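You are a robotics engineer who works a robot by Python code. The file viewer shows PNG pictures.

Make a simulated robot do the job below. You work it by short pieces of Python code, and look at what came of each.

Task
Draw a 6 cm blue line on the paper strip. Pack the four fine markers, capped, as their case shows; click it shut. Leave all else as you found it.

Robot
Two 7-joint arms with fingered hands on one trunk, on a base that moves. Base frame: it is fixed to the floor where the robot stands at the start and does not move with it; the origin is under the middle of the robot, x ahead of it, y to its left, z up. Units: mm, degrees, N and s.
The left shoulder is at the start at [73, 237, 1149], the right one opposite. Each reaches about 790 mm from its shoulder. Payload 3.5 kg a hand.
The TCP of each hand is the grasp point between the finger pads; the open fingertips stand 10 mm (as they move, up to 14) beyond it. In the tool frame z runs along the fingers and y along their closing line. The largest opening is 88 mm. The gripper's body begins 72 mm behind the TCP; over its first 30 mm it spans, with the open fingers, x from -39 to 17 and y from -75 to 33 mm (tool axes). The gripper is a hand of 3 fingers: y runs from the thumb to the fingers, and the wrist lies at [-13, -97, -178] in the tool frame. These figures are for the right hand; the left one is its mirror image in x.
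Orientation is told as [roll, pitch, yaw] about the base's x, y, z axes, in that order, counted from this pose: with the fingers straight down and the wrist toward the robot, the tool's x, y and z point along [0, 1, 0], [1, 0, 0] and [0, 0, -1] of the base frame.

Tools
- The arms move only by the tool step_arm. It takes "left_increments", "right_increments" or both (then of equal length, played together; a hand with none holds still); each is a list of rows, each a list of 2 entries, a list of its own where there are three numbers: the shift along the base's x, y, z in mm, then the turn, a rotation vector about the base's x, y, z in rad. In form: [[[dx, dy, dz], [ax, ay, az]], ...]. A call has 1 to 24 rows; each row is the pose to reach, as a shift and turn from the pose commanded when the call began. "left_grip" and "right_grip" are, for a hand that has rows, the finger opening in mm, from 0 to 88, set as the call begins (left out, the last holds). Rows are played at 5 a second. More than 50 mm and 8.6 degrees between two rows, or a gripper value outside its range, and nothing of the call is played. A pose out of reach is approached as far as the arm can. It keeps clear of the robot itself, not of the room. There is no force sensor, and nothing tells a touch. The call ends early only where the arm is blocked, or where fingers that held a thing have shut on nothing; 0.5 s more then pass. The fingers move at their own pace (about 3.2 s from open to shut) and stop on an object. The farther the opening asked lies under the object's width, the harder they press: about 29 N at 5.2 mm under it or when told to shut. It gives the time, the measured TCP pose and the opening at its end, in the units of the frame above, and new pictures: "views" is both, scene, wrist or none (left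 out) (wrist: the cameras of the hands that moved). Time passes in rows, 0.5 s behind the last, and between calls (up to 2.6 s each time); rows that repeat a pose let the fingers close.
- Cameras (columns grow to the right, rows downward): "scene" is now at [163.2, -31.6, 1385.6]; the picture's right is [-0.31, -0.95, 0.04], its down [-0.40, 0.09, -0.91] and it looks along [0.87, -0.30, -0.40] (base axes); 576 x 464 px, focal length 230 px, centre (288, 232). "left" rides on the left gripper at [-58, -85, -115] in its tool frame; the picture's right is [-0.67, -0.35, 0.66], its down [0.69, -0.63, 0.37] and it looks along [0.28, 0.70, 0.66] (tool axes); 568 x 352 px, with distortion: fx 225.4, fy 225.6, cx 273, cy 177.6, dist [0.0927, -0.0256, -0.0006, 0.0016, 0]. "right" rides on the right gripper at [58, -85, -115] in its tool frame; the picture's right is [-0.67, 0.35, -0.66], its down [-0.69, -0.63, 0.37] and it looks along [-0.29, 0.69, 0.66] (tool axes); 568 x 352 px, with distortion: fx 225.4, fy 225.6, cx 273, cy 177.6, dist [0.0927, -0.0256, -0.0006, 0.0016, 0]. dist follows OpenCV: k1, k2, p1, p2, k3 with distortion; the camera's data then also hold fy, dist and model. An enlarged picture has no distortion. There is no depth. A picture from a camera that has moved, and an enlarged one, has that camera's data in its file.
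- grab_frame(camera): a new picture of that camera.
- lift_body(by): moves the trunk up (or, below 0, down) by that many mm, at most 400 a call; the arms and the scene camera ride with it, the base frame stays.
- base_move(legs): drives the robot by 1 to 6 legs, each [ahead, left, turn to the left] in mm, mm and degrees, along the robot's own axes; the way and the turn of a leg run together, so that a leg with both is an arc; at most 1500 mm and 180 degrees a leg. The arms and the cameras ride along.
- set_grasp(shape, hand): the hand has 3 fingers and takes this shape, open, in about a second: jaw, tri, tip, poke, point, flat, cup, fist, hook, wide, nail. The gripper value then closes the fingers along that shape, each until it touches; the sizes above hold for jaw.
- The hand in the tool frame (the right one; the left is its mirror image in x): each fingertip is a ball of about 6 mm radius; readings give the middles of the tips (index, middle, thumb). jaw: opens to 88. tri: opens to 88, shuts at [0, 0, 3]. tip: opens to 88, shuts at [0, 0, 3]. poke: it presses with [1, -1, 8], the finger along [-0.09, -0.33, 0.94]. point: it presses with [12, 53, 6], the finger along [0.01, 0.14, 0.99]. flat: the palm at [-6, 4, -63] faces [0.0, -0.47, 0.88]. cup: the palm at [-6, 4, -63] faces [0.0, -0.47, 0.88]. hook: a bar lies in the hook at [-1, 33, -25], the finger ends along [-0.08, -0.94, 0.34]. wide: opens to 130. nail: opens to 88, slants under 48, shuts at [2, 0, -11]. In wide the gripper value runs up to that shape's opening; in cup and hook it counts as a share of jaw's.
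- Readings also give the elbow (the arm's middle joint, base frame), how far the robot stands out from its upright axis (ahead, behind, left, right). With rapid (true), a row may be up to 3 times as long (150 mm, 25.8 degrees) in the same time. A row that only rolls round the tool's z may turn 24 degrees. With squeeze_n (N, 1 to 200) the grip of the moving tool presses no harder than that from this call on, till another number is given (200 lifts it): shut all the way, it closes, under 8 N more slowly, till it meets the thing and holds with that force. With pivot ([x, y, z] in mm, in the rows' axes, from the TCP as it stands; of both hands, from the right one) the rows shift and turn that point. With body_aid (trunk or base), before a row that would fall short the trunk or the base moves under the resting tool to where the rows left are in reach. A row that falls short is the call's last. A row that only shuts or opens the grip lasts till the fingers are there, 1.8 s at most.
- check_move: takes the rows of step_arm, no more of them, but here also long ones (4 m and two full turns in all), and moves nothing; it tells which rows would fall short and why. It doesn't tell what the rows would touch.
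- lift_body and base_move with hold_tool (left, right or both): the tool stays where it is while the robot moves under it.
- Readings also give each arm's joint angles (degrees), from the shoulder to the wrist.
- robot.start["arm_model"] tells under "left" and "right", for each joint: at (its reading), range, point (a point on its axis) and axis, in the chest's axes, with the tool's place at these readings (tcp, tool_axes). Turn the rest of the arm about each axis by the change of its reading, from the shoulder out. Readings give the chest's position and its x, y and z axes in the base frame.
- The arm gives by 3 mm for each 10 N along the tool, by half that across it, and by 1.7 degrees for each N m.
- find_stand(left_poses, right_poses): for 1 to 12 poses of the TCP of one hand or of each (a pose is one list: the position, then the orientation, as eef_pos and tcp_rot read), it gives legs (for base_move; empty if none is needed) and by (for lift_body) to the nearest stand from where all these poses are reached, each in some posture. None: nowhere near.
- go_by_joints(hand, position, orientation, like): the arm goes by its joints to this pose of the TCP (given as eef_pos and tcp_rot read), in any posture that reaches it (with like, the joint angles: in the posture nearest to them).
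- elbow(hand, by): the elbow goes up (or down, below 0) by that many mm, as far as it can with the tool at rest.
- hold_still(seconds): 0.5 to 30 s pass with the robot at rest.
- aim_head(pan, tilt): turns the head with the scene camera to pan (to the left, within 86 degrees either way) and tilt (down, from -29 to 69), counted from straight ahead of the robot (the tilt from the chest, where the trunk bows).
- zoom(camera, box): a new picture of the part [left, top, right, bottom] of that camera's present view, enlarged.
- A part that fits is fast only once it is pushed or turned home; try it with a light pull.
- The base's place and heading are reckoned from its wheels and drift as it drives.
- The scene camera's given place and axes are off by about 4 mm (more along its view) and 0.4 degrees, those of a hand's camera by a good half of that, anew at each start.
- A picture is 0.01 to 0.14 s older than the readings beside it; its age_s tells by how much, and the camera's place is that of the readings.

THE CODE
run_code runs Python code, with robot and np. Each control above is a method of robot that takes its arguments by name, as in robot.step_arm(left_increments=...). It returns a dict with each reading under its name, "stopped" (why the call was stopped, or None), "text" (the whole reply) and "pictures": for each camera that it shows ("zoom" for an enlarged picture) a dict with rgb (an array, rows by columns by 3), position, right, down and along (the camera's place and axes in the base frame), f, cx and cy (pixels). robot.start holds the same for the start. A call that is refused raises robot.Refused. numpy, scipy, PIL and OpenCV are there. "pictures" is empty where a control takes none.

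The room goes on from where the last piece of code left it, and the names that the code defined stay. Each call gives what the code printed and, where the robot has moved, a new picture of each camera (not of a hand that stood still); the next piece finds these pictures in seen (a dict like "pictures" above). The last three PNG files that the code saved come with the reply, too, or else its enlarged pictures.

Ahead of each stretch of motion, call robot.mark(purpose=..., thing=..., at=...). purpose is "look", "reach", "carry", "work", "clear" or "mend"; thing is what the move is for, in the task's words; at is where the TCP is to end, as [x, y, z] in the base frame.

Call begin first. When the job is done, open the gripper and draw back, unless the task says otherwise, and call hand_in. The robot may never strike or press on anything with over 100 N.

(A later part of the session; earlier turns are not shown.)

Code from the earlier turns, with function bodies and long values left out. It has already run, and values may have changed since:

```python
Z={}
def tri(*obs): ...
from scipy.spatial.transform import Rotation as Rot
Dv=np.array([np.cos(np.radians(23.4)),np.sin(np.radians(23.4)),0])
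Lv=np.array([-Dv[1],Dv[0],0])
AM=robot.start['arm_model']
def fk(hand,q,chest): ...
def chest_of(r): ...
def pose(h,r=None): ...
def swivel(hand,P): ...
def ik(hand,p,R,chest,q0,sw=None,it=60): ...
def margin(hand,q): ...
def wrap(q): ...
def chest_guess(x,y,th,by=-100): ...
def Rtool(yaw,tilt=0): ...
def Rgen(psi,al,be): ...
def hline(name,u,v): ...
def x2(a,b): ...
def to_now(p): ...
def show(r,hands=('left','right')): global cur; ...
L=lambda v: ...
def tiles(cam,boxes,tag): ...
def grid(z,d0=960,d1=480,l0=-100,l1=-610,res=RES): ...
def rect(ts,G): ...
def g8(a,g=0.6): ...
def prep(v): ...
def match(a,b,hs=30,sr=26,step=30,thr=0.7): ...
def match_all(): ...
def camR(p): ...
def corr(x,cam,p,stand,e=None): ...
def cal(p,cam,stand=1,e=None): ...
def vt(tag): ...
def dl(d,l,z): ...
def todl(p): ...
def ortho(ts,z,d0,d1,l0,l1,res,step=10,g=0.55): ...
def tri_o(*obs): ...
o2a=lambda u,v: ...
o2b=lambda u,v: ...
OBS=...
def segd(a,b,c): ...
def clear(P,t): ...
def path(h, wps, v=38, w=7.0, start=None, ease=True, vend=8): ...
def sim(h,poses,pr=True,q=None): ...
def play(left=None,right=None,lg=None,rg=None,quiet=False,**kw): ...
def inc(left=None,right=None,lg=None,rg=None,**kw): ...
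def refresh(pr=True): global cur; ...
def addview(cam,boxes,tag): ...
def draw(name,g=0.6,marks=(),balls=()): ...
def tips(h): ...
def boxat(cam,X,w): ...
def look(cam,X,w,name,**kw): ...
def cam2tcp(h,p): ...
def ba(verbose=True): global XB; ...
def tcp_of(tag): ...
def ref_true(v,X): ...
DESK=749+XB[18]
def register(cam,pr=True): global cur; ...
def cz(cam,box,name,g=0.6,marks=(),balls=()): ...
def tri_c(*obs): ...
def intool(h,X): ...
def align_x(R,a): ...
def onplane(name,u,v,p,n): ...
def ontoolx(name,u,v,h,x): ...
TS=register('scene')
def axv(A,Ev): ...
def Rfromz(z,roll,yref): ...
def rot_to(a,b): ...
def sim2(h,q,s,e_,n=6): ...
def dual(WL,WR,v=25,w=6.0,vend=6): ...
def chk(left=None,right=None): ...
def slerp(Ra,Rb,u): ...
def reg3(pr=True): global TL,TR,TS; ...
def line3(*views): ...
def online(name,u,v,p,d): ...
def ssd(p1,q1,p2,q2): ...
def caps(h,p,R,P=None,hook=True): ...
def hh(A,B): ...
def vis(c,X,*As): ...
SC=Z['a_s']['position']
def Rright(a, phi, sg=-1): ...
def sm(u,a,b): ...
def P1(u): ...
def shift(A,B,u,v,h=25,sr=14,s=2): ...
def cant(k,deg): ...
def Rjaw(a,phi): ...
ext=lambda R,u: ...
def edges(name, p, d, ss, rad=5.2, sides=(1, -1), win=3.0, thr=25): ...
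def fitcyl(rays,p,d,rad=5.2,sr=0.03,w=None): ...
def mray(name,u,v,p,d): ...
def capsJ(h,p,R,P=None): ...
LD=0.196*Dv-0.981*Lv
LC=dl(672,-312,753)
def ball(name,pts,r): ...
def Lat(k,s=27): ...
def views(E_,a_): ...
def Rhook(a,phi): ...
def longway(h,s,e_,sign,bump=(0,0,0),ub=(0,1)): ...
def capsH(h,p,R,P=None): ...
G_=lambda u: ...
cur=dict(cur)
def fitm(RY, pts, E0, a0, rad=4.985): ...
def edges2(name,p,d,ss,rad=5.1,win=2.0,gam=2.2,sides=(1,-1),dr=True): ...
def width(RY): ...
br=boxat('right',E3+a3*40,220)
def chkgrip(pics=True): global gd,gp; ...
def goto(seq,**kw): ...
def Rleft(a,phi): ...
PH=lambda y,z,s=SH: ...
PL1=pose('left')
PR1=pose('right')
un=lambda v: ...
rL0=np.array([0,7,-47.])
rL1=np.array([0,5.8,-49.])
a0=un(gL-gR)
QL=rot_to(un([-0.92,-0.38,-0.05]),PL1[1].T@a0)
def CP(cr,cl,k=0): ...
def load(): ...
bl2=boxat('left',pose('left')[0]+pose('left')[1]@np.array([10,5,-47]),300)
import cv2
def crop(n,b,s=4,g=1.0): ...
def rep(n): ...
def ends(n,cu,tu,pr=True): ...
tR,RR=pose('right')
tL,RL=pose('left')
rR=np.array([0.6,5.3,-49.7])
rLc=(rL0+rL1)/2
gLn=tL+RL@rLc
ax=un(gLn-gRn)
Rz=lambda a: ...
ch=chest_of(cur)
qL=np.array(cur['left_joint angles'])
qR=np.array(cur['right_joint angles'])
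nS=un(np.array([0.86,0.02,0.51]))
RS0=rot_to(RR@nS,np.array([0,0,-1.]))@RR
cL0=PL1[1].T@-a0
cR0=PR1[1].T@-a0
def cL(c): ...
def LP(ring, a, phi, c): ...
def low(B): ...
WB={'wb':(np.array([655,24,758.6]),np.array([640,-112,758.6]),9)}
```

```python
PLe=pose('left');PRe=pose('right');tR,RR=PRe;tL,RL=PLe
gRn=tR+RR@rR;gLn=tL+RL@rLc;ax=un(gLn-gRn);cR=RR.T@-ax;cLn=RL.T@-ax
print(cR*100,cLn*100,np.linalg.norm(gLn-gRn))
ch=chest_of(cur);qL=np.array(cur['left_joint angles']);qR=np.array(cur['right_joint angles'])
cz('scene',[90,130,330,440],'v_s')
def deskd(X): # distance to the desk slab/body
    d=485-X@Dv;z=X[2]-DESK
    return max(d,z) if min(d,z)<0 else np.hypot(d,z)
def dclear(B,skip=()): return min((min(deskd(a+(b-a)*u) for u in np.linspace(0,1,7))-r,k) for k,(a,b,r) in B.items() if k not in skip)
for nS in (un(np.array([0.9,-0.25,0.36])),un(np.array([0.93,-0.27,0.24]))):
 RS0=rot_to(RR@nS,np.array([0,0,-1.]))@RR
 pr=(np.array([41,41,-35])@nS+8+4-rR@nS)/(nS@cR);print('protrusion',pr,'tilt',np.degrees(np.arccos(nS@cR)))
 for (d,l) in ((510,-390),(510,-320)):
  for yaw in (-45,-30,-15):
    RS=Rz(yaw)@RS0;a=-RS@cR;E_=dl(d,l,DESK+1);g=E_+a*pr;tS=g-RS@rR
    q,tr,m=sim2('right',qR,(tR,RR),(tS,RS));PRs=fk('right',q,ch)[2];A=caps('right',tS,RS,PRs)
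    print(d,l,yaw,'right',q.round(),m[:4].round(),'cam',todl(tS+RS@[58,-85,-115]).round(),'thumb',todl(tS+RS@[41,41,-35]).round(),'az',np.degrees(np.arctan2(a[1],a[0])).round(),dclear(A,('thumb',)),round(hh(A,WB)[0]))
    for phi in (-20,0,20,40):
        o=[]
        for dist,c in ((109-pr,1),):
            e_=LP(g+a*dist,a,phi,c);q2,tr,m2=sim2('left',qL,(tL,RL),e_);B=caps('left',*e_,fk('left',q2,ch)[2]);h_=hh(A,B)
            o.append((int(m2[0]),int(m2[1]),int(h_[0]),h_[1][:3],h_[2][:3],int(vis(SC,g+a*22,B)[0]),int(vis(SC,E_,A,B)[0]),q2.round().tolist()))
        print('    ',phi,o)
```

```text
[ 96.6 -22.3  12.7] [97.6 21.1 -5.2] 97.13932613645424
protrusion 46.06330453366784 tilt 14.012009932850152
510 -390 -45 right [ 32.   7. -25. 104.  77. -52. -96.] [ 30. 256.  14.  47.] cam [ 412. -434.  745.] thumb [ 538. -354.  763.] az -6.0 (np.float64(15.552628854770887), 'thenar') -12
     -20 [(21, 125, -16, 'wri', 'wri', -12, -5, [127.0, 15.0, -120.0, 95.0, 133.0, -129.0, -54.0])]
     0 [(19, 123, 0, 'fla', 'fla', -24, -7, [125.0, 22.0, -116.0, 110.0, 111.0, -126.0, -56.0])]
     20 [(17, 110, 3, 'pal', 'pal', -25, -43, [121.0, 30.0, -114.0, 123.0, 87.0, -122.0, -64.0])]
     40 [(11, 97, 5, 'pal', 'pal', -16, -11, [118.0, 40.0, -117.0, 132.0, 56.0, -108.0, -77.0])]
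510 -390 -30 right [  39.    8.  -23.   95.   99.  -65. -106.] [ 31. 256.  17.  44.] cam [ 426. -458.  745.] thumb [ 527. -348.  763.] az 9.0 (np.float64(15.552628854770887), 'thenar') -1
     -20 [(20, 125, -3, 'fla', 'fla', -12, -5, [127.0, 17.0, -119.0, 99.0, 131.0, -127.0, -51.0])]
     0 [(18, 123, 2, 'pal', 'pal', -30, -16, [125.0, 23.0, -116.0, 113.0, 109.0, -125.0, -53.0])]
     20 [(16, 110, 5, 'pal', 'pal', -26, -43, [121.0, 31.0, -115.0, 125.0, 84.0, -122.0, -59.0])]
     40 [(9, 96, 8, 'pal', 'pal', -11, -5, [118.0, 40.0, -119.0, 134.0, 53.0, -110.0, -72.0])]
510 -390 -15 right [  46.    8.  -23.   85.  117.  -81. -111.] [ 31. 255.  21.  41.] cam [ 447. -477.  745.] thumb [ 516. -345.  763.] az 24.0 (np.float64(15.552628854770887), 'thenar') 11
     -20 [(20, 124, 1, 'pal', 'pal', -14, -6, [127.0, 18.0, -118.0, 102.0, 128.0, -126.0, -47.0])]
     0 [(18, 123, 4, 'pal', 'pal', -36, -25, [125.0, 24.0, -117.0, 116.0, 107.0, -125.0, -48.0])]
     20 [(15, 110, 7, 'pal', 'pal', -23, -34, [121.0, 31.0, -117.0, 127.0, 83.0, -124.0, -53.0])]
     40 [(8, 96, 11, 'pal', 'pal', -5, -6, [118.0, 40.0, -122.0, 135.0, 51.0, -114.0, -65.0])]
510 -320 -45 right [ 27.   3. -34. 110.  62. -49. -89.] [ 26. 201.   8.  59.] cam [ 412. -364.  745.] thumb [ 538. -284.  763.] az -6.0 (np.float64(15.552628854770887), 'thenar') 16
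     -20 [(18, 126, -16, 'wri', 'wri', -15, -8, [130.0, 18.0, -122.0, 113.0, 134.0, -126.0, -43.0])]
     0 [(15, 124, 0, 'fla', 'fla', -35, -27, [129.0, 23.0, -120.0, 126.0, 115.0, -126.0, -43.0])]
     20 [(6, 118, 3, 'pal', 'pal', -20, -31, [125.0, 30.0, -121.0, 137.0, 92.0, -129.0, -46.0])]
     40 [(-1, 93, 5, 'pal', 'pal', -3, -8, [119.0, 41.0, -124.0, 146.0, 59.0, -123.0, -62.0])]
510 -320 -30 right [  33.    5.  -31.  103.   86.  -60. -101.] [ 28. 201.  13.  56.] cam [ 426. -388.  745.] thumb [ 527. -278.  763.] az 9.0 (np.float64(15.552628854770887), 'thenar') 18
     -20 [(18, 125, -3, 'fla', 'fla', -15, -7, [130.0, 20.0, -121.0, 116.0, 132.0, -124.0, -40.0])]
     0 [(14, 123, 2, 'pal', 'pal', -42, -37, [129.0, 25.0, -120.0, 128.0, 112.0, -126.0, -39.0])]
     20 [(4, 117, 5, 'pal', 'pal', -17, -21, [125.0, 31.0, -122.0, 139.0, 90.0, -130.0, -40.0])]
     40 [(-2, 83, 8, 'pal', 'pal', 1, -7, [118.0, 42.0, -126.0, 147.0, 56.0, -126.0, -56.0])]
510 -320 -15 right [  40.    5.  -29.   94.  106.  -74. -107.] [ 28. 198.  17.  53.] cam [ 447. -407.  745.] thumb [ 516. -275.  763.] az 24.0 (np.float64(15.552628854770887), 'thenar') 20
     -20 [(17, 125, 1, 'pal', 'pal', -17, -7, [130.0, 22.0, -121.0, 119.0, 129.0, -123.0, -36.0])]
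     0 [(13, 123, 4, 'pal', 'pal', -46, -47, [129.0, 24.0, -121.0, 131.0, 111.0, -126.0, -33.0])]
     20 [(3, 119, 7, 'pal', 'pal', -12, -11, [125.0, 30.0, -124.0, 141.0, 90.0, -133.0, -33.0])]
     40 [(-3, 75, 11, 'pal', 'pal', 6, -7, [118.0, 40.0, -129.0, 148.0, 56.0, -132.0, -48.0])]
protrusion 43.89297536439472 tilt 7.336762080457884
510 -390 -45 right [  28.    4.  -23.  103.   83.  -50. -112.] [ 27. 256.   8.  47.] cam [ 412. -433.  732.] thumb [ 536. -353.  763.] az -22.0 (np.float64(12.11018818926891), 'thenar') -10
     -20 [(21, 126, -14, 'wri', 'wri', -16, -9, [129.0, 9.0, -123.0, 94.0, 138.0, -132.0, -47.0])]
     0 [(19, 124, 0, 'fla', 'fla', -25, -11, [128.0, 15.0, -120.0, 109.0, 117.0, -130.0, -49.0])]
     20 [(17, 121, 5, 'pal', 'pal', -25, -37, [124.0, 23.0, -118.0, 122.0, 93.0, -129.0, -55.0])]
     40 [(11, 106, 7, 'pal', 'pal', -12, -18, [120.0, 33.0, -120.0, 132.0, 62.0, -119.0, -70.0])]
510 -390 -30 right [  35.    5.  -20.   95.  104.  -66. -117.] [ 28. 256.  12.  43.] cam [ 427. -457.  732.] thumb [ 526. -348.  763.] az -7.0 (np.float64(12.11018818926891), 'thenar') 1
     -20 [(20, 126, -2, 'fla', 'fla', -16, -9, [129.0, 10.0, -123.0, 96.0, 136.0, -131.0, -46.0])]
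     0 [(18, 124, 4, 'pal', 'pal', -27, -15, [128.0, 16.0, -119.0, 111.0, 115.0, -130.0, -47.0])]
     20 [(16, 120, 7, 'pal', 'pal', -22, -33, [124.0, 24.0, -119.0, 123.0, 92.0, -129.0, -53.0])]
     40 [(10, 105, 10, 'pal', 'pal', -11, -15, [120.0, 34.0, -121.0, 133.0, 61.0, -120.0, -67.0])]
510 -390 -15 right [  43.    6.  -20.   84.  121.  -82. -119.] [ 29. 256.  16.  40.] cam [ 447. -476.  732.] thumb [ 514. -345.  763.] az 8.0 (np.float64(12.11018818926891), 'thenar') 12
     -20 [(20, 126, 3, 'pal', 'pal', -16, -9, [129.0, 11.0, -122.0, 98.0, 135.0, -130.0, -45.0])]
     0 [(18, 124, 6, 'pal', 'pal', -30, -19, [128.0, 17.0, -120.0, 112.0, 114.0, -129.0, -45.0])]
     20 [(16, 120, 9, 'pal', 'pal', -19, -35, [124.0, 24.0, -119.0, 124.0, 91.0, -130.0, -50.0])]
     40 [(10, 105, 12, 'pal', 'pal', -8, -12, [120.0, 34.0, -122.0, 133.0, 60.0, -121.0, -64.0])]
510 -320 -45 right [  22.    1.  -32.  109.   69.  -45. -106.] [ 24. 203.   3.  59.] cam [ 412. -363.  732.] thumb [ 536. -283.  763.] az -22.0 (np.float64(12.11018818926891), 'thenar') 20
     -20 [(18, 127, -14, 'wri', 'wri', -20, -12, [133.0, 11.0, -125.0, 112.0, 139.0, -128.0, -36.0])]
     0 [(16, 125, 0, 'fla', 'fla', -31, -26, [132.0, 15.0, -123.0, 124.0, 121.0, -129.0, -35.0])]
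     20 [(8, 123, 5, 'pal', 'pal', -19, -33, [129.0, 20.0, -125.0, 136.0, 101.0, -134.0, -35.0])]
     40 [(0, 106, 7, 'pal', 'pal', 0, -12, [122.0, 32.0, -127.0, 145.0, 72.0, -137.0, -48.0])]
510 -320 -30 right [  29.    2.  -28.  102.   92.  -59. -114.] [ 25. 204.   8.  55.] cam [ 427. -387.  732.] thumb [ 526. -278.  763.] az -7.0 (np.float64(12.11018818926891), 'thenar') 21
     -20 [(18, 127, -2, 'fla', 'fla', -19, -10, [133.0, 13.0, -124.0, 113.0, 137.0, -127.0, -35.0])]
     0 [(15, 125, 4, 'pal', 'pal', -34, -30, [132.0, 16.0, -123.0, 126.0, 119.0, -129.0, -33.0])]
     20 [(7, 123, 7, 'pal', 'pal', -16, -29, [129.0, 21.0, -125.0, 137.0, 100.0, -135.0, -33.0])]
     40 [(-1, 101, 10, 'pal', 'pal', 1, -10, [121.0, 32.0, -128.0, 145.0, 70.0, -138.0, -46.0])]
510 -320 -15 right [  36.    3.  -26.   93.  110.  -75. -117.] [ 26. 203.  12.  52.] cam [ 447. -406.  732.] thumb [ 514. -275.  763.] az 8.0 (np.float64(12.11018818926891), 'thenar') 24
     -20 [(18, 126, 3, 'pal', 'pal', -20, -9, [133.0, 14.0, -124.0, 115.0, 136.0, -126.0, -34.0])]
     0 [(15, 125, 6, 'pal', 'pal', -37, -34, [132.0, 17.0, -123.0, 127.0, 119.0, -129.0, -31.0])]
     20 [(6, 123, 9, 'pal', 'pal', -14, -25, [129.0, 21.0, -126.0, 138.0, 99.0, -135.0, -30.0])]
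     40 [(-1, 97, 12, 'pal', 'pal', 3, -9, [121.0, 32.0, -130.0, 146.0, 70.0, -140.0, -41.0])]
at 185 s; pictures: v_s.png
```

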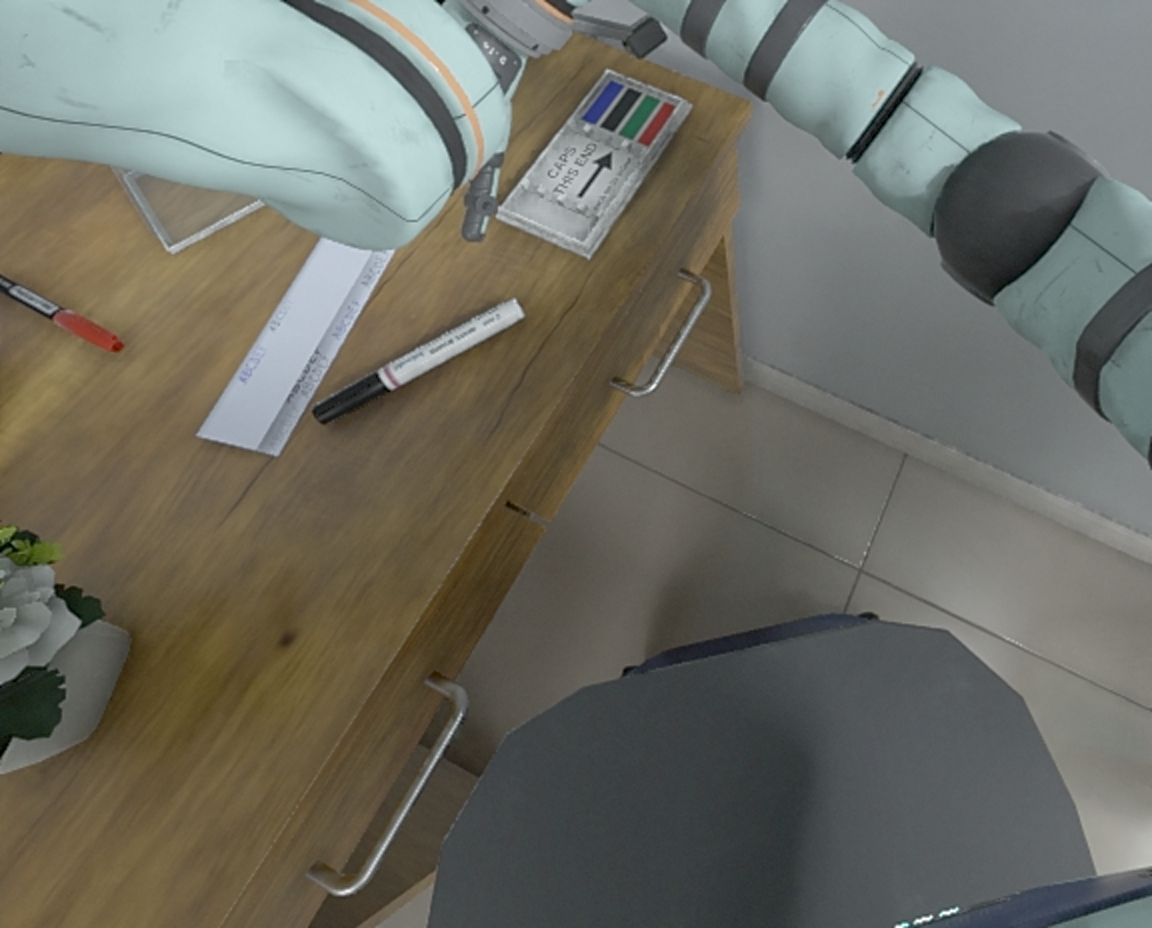

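```python
nS=un(np.array([0.9,-0.25,0.36]));RS=Rz(-15)@rot_to(RR@nS,np.array([0,0,-1.]))@RR;aS=-RS@cR;ES=dl(506,-385,DESK+1)
gS=ES+aS*46;gW=gS+np.array([0,0,85.]);PW=(gW-RS@rR,RS)
def LN(X,a,phi,c=None,Ln=92):
    c=cLn if c is None else c
    R=Rjaw(-a,phi)@rot_to(c,np.array([1.,0,0]));return X+a*Ln-R@rLc,R
def trace(PL,PR,bar=None,capL=caps,capR=caps,pr=False):
    ch=chest_of(cur);qL=np.array(cur['left_joint angles']);qR=np.array(cur['right_joint angles']);o=[]
    n=max(len(PL),len(PR));PL=list(PL)+[PL[-1] if PL else pose('left')]*(n-len(PL));PR=list(PR)+[PR[-1] if PR else pose('right')]*(n-len(PR))
    for pl,prr in zip(PL,PR):
        qL,eL,P1=ik('left',*pl,ch,qL);qR,eR,P2=ik('right',*prr,ch,qR);A=capR('right',*prr,P2);B=capL('left',*pl,P1);h_=hh(A,B)
        hb=hh(A,{'bar':(pl[0]+pl[1]@bar[0],pl[0]+pl[1]@bar[1],2)})[0] if bar is not None else 0
        o.append([margin('left',qL),margin('right',qR),clear(P1,pl[0]),h_[0],hb,dclear(B)[0],dclear(A)[0],P2[3]@Lv,swivel('left',P1)])
        if pr:print(np.round(o[-1]).tolist(),h_[1:])
    print(n,'rows; min [mL mR flowers hh bar deskL deskR elbR sw]',np.min(o,0).round().tolist(),'end',qL.round(),qR.round());return A,B
for az,el,phi in ((-55,50,45),(-55,50,55),(-55,55,50),(-45,52,48),(-40,52,45)):
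    aD=axv(az,el);X0=LC-30*LD
    WL=[(tL+ax*27,RL),LN(X0+[0,0,25],aD,phi)];WR=[PRe,PW]
    PL,PR=dual(WL,WR,v=22,w=6.5)
    A,B=trace(PL[2:],PR[2:],(rLc,rLc+cLn*100));print(az,el,phi,'vis scene',vis(SC,X0,A,B),vis(SC,X0+[0,0,25],A,B),'cap',vis(SC,gW+aS*15,B))
for phi in (-10,0,10,20):
    e_=LN(gW+aS*25,aS,phi);q2,tr,m2=sim2('left',qL,(tL,RL),e_);B=caps('left',*e_,fk('left',q2,ch)[2]);print(phi,q2.round(),m2.round(),hh(A,B),vis(SC,gW+aS*20,B))
```

```text
12 rows; min [mL mR flowers hh bar deskL deskR elbR sw] [8.0, 32.0, 68.0, 47.0, 1.0, 73.0, 69.0, -480.0, 121.0] end [ 117.   70. -123.  133.   48.  -82. -133.] [ 51.  12. -23.  96. 115. -79. -96.]
-55 50 45 vis scene (np.float64(7.483518722817969), 'wrist') (np.float64(-4.224905622726077), 'wrist') cap (np.float64(94.46259361813838), 'wrist')
13 rows; min [mL mR flowers hh bar deskL deskR elbR sw] [6.0, 32.0, 59.0, 50.0, 1.0, 73.0, 69.0, -480.0, 120.0] end [ 118.   76. -124.  133.   40.  -65. -143.] [ 51.  12. -23.  96. 115. -79. -96.]
-55 50 55 vis scene (np.float64(25.47077010404243), 'wrist') (np.float64(13.885438178836054), 'wrist') cap (np.float64(114.25359456640746), 'wrist')
13 rows; min [mL mR flowers hh bar deskL deskR elbR sw] [6.0, 32.0, 49.0, 50.0, 1.0, 79.0, 69.0, -480.0, 121.0] end [ 119.   75. -127.  136.   34.  -73. -132.] [ 51.  12. -23.  96. 115. -79. -96.]
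-55 55 50 vis scene (np.float64(17.94522072143681), 'wrist') (np.float64(7.094941617760547), 'wrist') cap (np.float64(114.9535044859459), 'flange')
12 rows; min [mL mR flowers hh bar deskL deskR elbR sw] [7.0, 32.0, 59.0, 50.0, 1.0, 76.0, 69.0, -480.0, 120.0] end [ 117.   76. -123.  134.   42.  -71. -135.] [ 51.  12. -23.  96. 115. -79. -96.]
-45 52 48 vis scene (np.float64(25.69216810532913), 'wrist') (np.float64(14.11682513240686), 'wrist') cap (np.float64(114.6285776539444), 'wrist')
11 rows; min [mL mR flowers hh bar deskL deskR elbR sw] [8.0, 32.0, 60.0, 51.0, 2.0, 76.0, 69.0, -480.0, 120.0] end [ 116.   76. -121.  133.   45.  -73. -132.] [ 51.  12. -23.  96. 115. -79. -96.]
-40 52 45 vis scene (np.float64(27.04627446286848), 'wrist') (np.float64(15.389806458076308), 'wrist') cap (np.float64(114.67181504044063), 'wrist')
-10 [ 146.   27. -118.  115.  132. -133.  -56.] [ 19. 129. 129. 195.  37. 206.] (np.float64(47.057614545573216), 'flange', 'flange') (np.float64(-0.36993881923125116), 'fore')
0 [ 145.   31. -116.  122.  121. -132.  -56.] [ 18. 129. 129. 223.  38. 205.] (np.float64(53.88299190060036), 'flange', 'flange') (np.float64(-24.072886085866354), 'fore')
10 [ 142.   35. -114.  128.  109. -132.  -57.] [ 16. 128. 129. 241.  38. 203.] (np.float64(54.94820330315133), 'palm', 'flange') (np.float64(-46.906395360898124), 'fore')
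20 [ 139.   40. -113.  135.   96. -131.  -61.] [  9. 127. 128. 249.  39. 202.] (np.float64(55.59573156742631), 'palm', 'flange') (np.float64(-34.21752452218148), 'wrist')
at 185 s; pictures: none, as the robot has not moved
```

```python
aD=axv(-50,52);X0=LC-30*LD;PH=LN(X0+[0,0,26],aD,48)
PL,PR=dual([(tL+ax*34,RL),PH],[PRe,PW],v=20,w=6.0)
trace(PL[3:],PR[3:],(rLc,rLc+cLn*100))
if chk(PL,PR):
    robot.mark(purpose="carry",thing="blue marker to the paper strip",at=L(PH[0]))
    play(PL,PR)
    reg3()
    tL,RL=pose('left');g=tL+RL@rLc;d=RL@cLn
    cz('left',bl2,'f_l');look('right',g+d*60,130,'f_r',marks=[g+d*s for s in (30,60,92)]);look('scene',g+d*60,96,'f_s',marks=[g+d*s for s in (30,60,92)])
    print('tail',shift(Z['d_l']['rgb'],Z['f_l']['rgb'],768,181,h=20,sr=70))
```

```text
12 rows; min [mL mR flowers hh bar deskL deskR elbR sw] [7.0, 33.0, 60.0, 54.0, 9.0, 76.0, 70.0, -480.0, 120.0] end [ 117.   75. -123.  134.   43.  -74. -135.] [ 51.  12. -23.  96. 115. -79. -96.]
['every row is in reach']
t 188.6 stopped: None
  left [766.4, -78.9, 827.8] [-54.6, 21.9, 31.8] w 0.0 q [117.0, 75.8, -122.9, 134.8, 42.7, -73.8, -134.9] elb [689.9, 243.9, 1129.8] l -50 sw 123 tips [[-7.1, -1.1, -55.0], [7.8, -2.2, -57.4], [-33.4, 44.0, -35.1]]
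  right [671.6, -128.7, 860.4] [-68.1, -14.5, 118.5] w 0.0 q [52.3, 13.2, -24.3, 96.1, 115.7, -76.7, -96.2] elb [322.0, -353.0, 798.4] l -452 sw 27 tips [[7.1, -2.0, -54.7], [-9.1, -2.0, -56.9], [40.7, 40.9, -35.2]]
  chest [242.2, -7.6, 1035.1] [0.8222, -0.4893, -0.2908] base [191.7, 20.7, -30.8] [576.0, 264.0, 521.0, 319.0]
["left joints allow a turn about the tool's z of: [140.0, -360.0]", "right joints allow a turn about the tool's z of: [90.0, -310.0]"]
left reg n 1205 e [-0.18  1.39  0.48  0.12 -0.01  0.1 ] res 0.05
  tcp [765.7 -77.9 828.3] dl [ 671.8 -375.6  828.3] [-54.5  22.   31.8]
right reg n 518 e [-1.99 -0.    0.7   0.07  0.03  0.01] res 0.07
  tcp [ 668.9 -126.4  860.5] dl [ 563.7 -381.6  860.5] [-68.2 -14.6 118.5]
scene reg n 1080 e [-0.52  0.52 -0.11 -0.01 -0.03 -0.02] res 0.04
tail [-65.81, -59.43, 0.65]
at 189 s; pictures: scene, right, left, f_l.png, f_r.png, f_s.png
```

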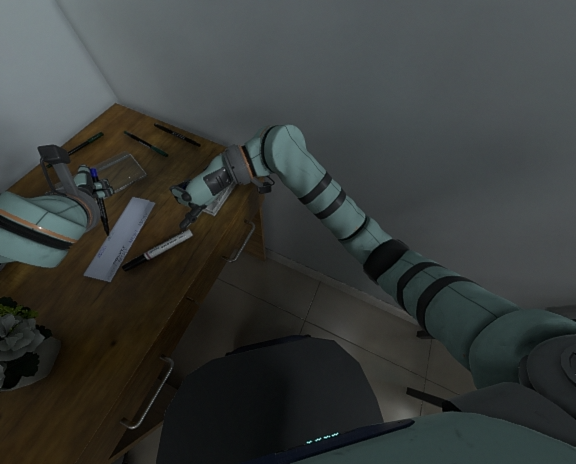

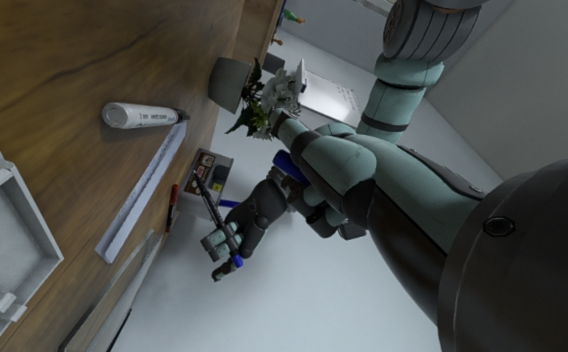

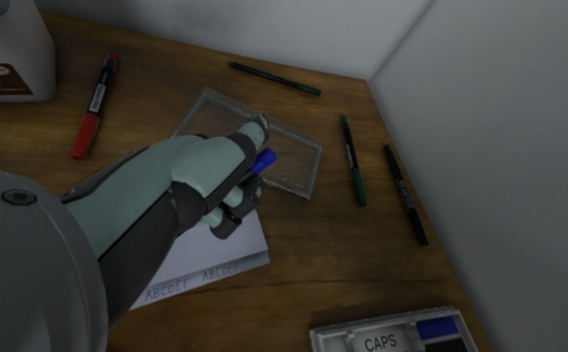

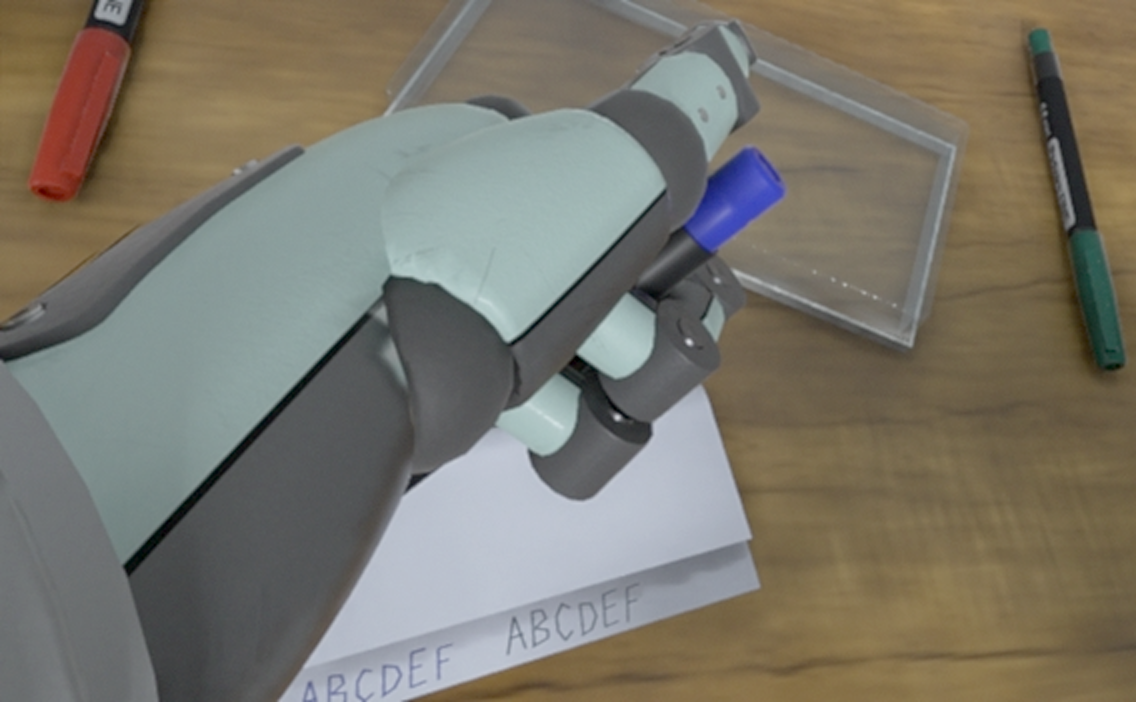

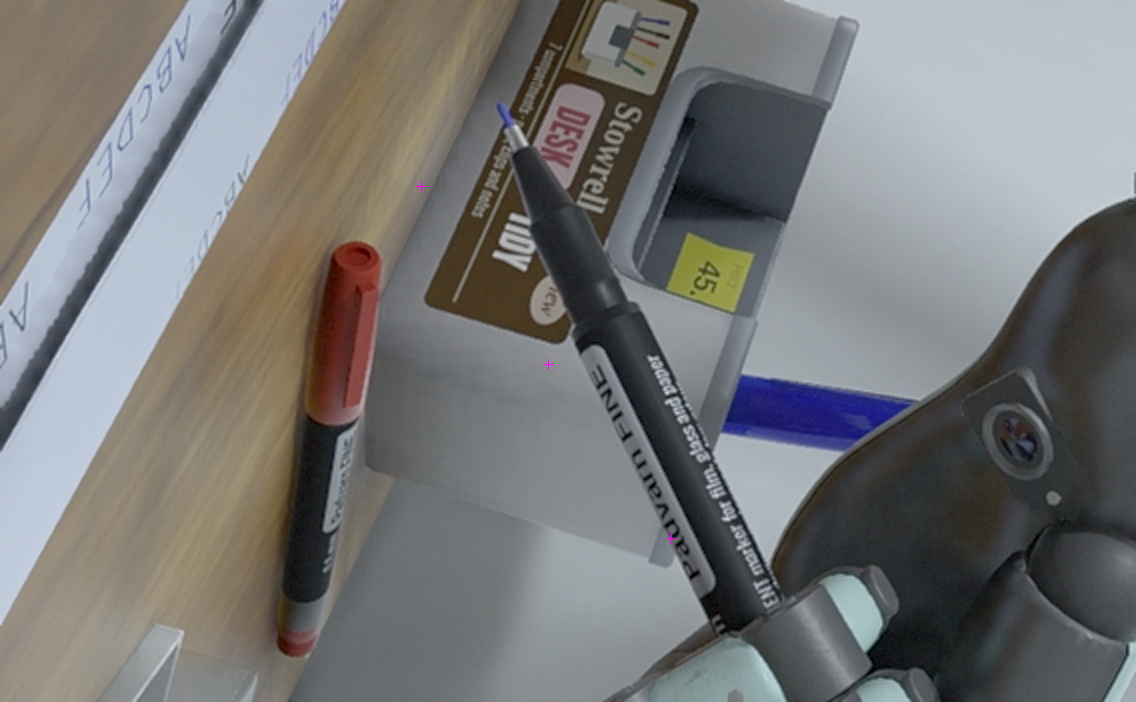

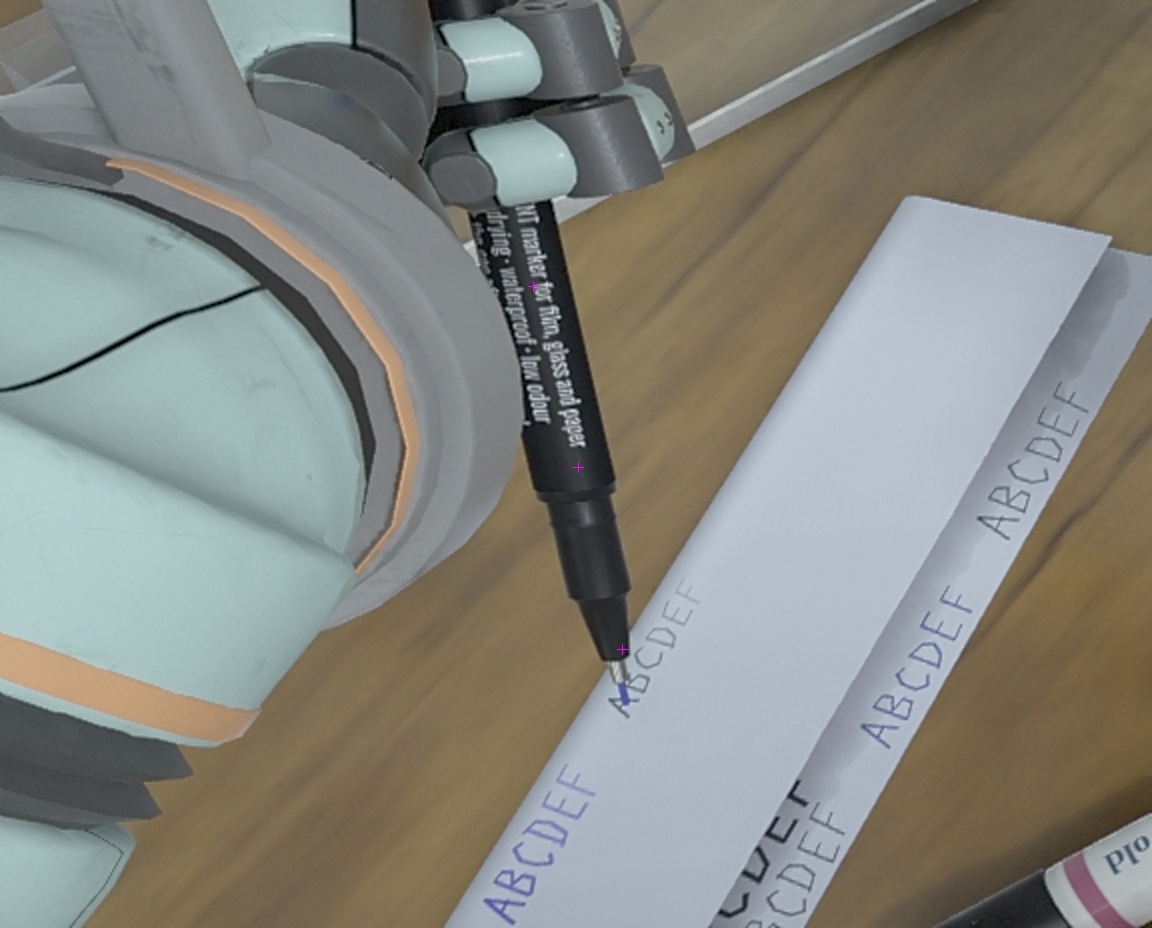

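```python
N,e=tri(('f_r',501,103),('f_s',625,703));S_,e2=tri(('f_r',607,327),('f_s',576,488))
d=un(N-S_);T=online('f_l',769,172,N,d)
print('nib',N,todl(N),e,'tool',intool('left',N),'shoulder',np.linalg.norm(N-S_),e2,'dir tool',RL.T@d*100,'el',np.degrees(np.arcsin(-d[2])),'az',np.degrees(np.arctan2(-d[1],-d[0])))
print('tail',intool('left',T),np.linalg.norm(T-N),'ring',intool('left',N+d*((g-N)@d)),(N-g)@d)
tR,RR=pose('right');gr=tR+RR@rR
look('scene',gr,96,'f_c',marks=[gr-RR@cR*14.6]);cz('right',br,'f_cr');print('cap',shift(Z['e_r']['rgb'],Z['f_cr']['rgb'],290,152,h=25,sr=40))
look('right',LC,200,'f_p',marks=[X0,X0+60*LD])
TS0=TS
```

```text
nib [707.4   9.2 786.3] [ 652.9 -272.5  786.3] [0.2 0.2] tool [ 93.7  12.4 -61.8] shoulder 35.14784544623177 [0.1 0.1] dir tool [ 98.7   5.3 -14.9] el 43.217099873618295 az -40.6993580682135
tail [-33.    5.6 -42.7] 128.24012213077677 ring [  0.    7.3 -47.7] 94.84128262102212
cap [0.16, -1.79, 0.95]
at 189 s; pictures: f_c.png, f_cr.png, f_p.png
```

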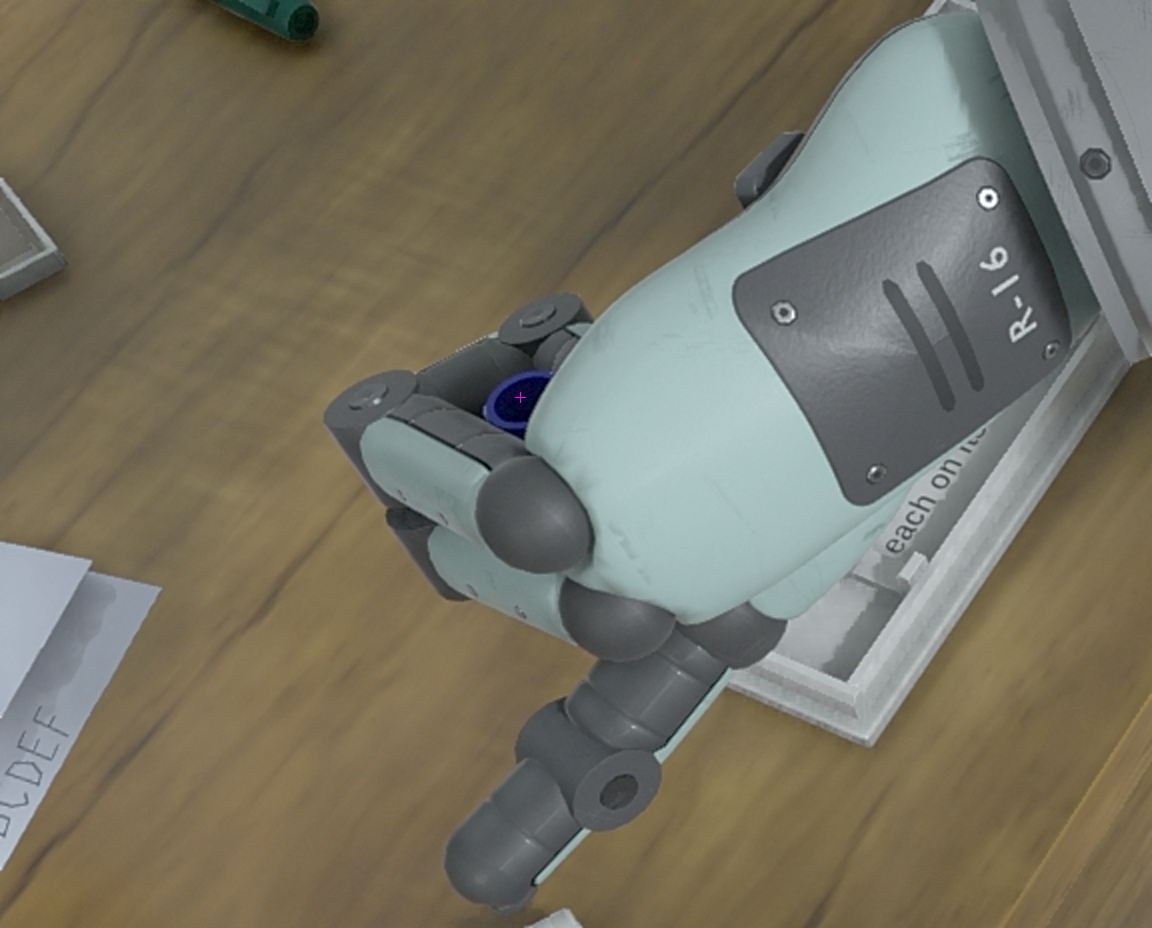

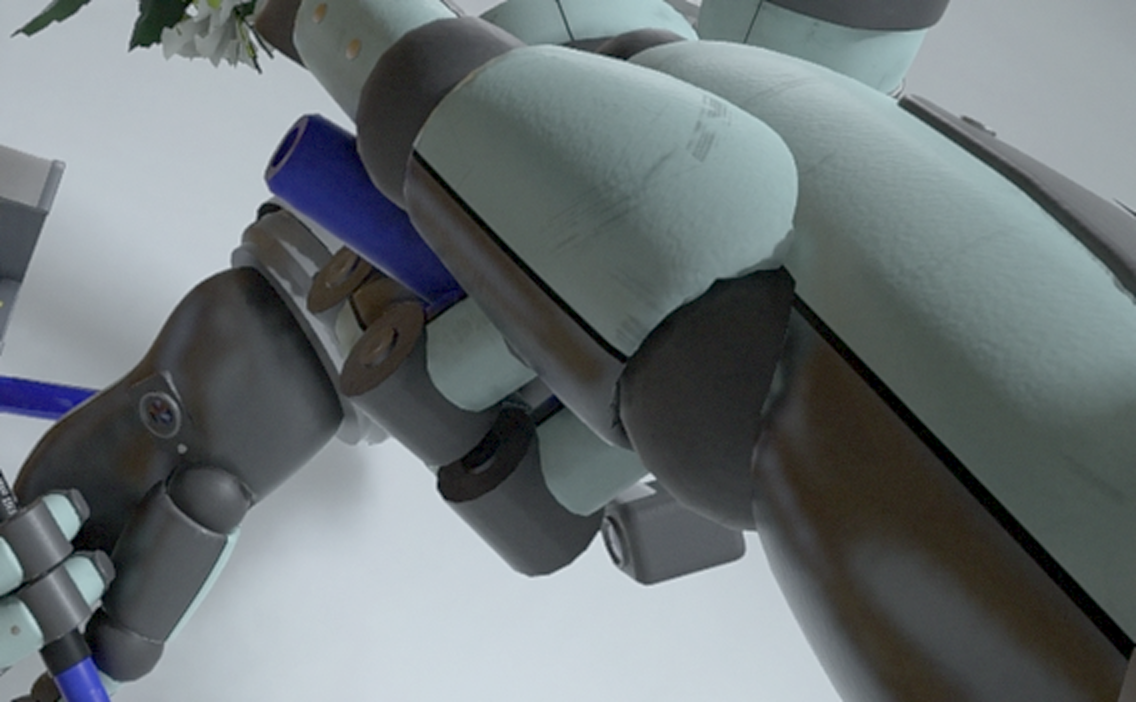

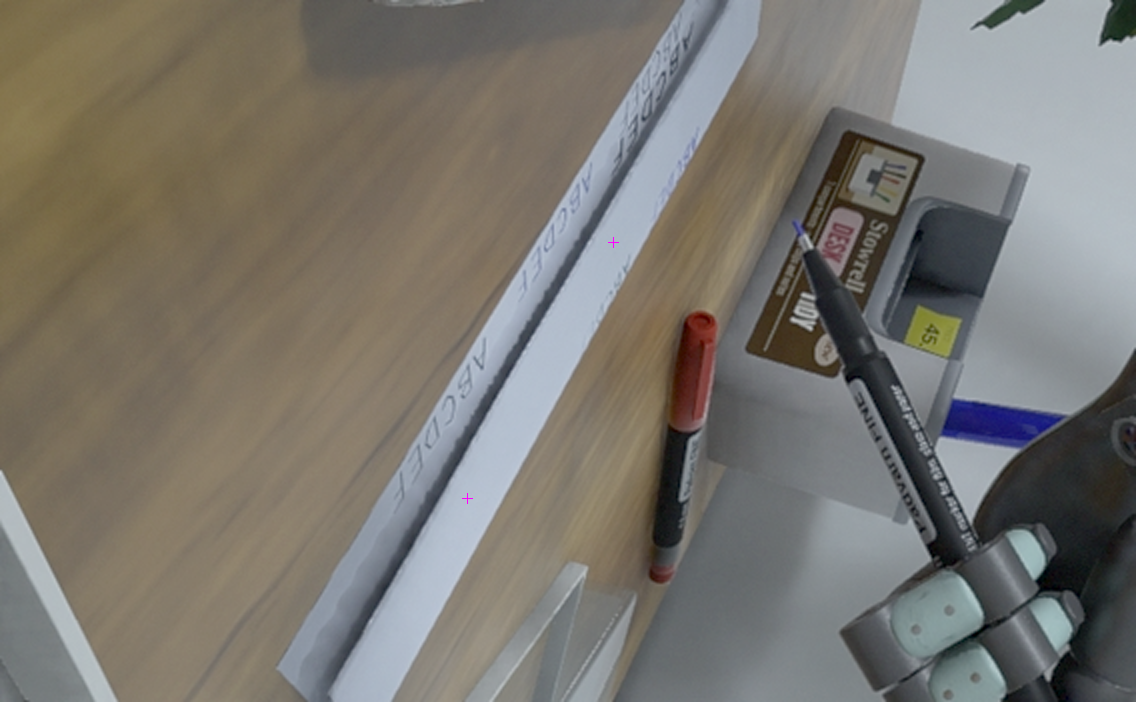

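```python
print(tri(('f_p',329,692),('f_s',1111,236)),tri(('f_p',278,665),('f_c',161,589)))
NT=intool('left',N);cN=RL.T@d;rN=intool('left',N-d*94.84)
aD=axv(-50,54);RD=rot_to(d,-aD)@RL
X0=LC-33*LD;X0[2]=751.0
at=lambda X,R=None:(np.array(X)-(RD if R is None else R)@NT,RD if R is None else R)
PL=path('left',[at(X0+[0,0,9]),at(X0)],v=10,w=4,vend=2)
A,B=trace(PL+[at(X0+LD*s) for s in (20,40,60)],[]);print(vis(SC,X0+60*LD,A,B));A,B=trace(PL,[]);print(vis(SC,X0,A,B))
print([round((p+R@NT)[2],1) for p,R in PL])
if chk(PL):
    robot.mark(purpose="work",thing="blue line on the paper strip",at=L(PL[-1][0]))
    play(PL);reg3(False)
    tL,RL=pose('left');Np=tL+RL@NT;print('nib if free',Np,Np-X0)
    look('right',Np+LD*15+[0,0,8],96,'g_r',marks=[Np]);look('scene',LC,96,'g_s',marks=[Np]);cz('left',bl2,'g_l')
    print('tail',shift(Z['f_l']['rgb'],Z['g_l']['rgb'],765,175,h=20,sr=40))
```

```text
(array([766.1, -87.5, 754.7]), array([0.3, 0.3])) (array([756.8, -93.9, 749.9]), array([0.1, 0.1]))
10 rows; min [mL mR flowers hh bar deskL deskR elbR sw] [9.0, 36.0, 15.0, 55.0, 0.0, 55.0, 69.0, -451.0, 123.0] end [ 108.   65. -120.  122.   27.  -77. -127.] [ 52.  13. -24.  96. 116. -77. -97.]
(np.float64(-6.544050309213723), 'wrist')
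7 rows; min [mL mR flowers hh bar deskL deskR elbR sw] [9.0, 36.0, 15.0, 83.0, 0.0, 55.0, 69.0, -451.0, 123.0] end [ 106.   73. -123.  134.   23.  -83. -125.] [ 52.  13. -24.  96. 116. -77. -97.]
(np.float64(-2.3001969320619438), 'wrist')
[np.float64(783.9), np.float64(778.8), np.float64(771.1), np.float64(763.6), np.float64(757.3), np.float64(752.8), np.float64(751.0)]
['every row is in reach']
t 190.4 stopped: None
  left [766.1, -81.8, 810.0] [-64.1, 14.5, 24.8] w 0.0 q [106.1, 73.2, -122.5, 133.9, 23.0, -83.2, -124.9] elb [700.1, 239.5, 1089.9] l -58 sw 124 tips [[-7.1, -1.1, -55.0], [7.8, -2.2, -57.4], [-33.4, 44.0, -35.1]]
  chest [242.1, -7.6, 1035.1] [0.8223, -0.4893, -0.2907] base [191.7, 20.7, -30.8] [576.0, 264.0, 522.0, 319.0]
["left joints allow a turn about the tool's z of: [130.0, -360.0]"]
nib if free [723.    5.8 751.2] [ 1.1 -1.9  0.2]
tail [-1.23, 0.4, 0.78]
at 190 s; pictures: scene, left, g_r.png, g_s.png, g_l.png
```

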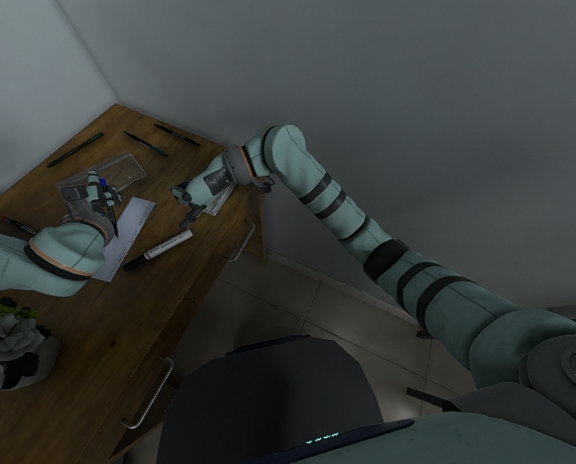

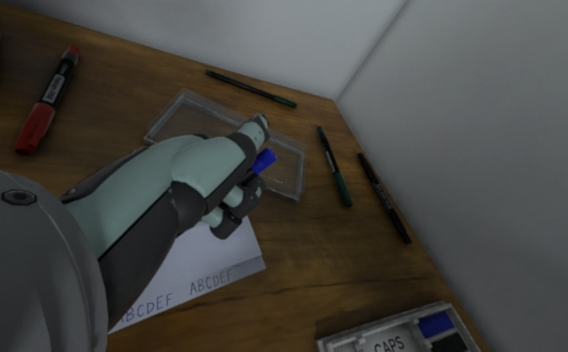

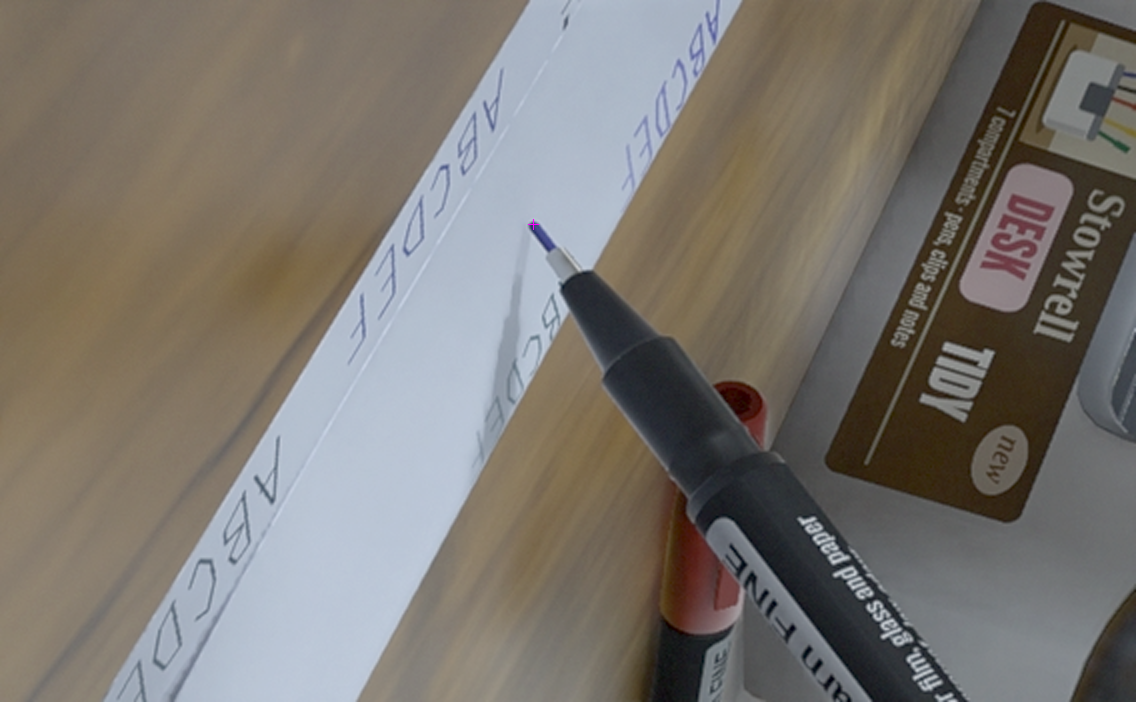

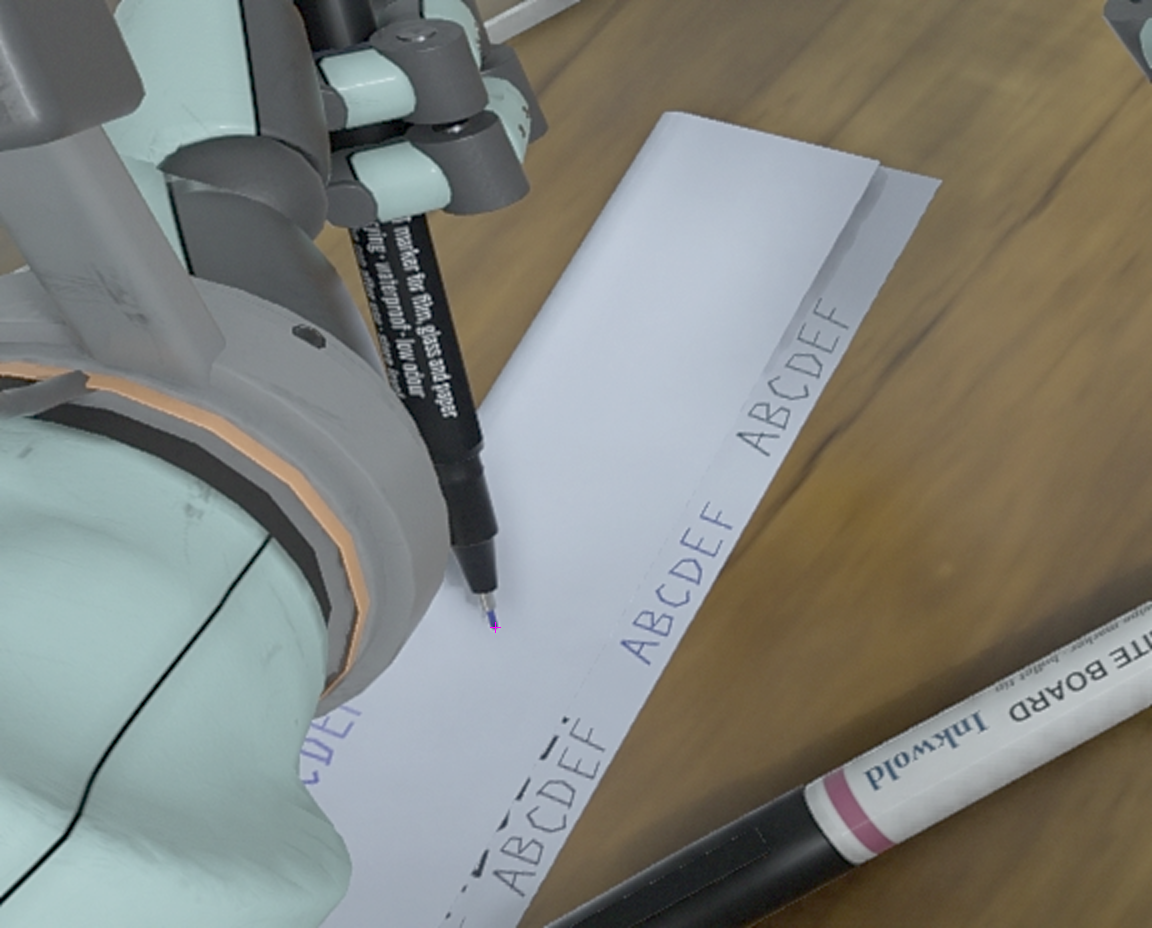

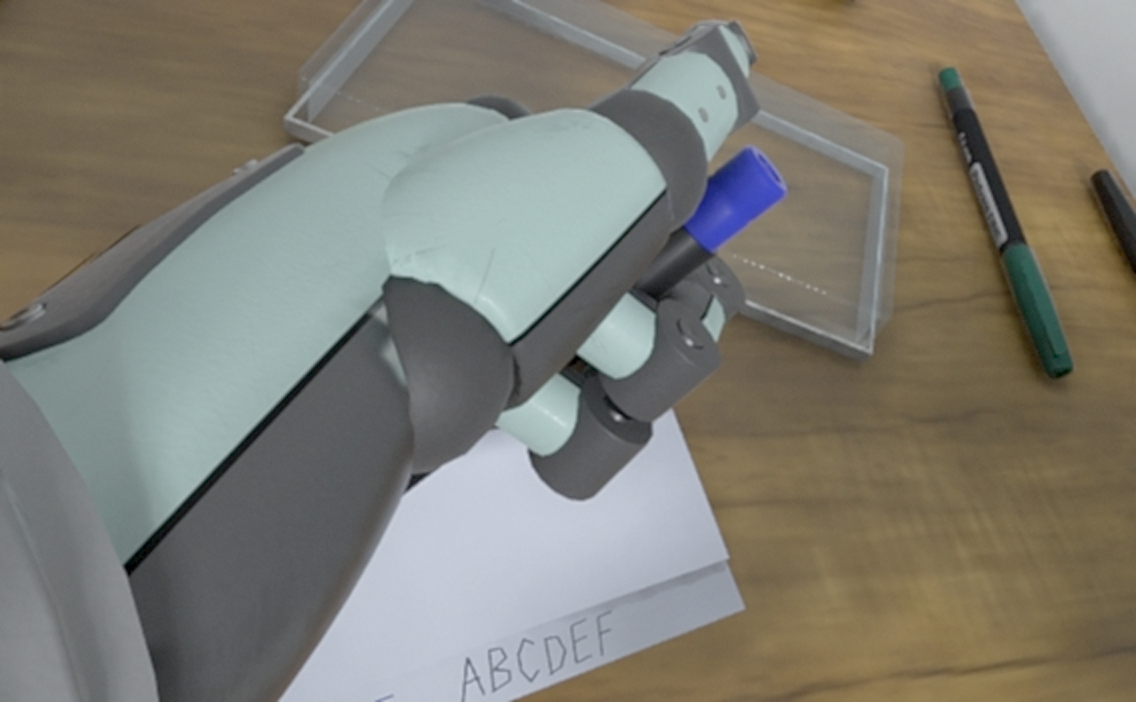

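```python
N0=Np.copy()
rows=[LD*0+[0,0,-1.3],LD*1.8+[0,0,-2.7],LD*4+[0,0,-4.1],LD*8+[0,0,-4.2],LD*13+[0,0,-4.3],LD*17+[0,0,-4.4]]
robot.mark(purpose="work",thing="blue line on the paper strip",at=L(tL+rows[-1]))
inc(rows);reg3(False)
tL,RL=pose('left');Np=tL+RL@NT;print('nib if free',Np,Np-N0)
look('right',N0+LD*25+[0,0,8],96,'h_r',marks=[Np]);look('scene',LC,96,'h_s',marks=[Np]);cz('left',bl2,'h_l')
print('tail',shift(Z['g_l']['rgb'],Z['h_l']['rgb'],765,175,h=20,sr=40),'paper',shift(Z['g_s']['rgb'],Z['h_s']['rgb'],790,400))
```

```text
t 191.9 stopped: None
  left [776.5, -95.7, 804.3] [-64.1, 14.5, 24.9] w 0.0 q [106.0, 70.5, -121.5, 130.4, 24.0, -81.7, -125.2] elb [704.7, 222.6, 1087.2] l -76 sw 124 tips [[-7.4, 0.0, -55.5], [7.8, -2.2, -57.4], [-33.4, 44.0, -35.1]]
  chest [242.2, -7.8, 1035.1] [0.8222, -0.4892, -0.2909] base [191.7, 20.7, -30.8] [591.0, 264.0, 513.0, 319.0]
["left joints allow a turn about the tool's z of: [130.0, -360.0]"]
nib if free [732.   -7.8 745.9] [  9.  -13.6  -5.4]
tail [6.06, 4.87, 0.94] paper [-1.37, 1.75, 0.97]
at 192 s; pictures: scene, left, h_r.png, h_s.png, h_l.png
```

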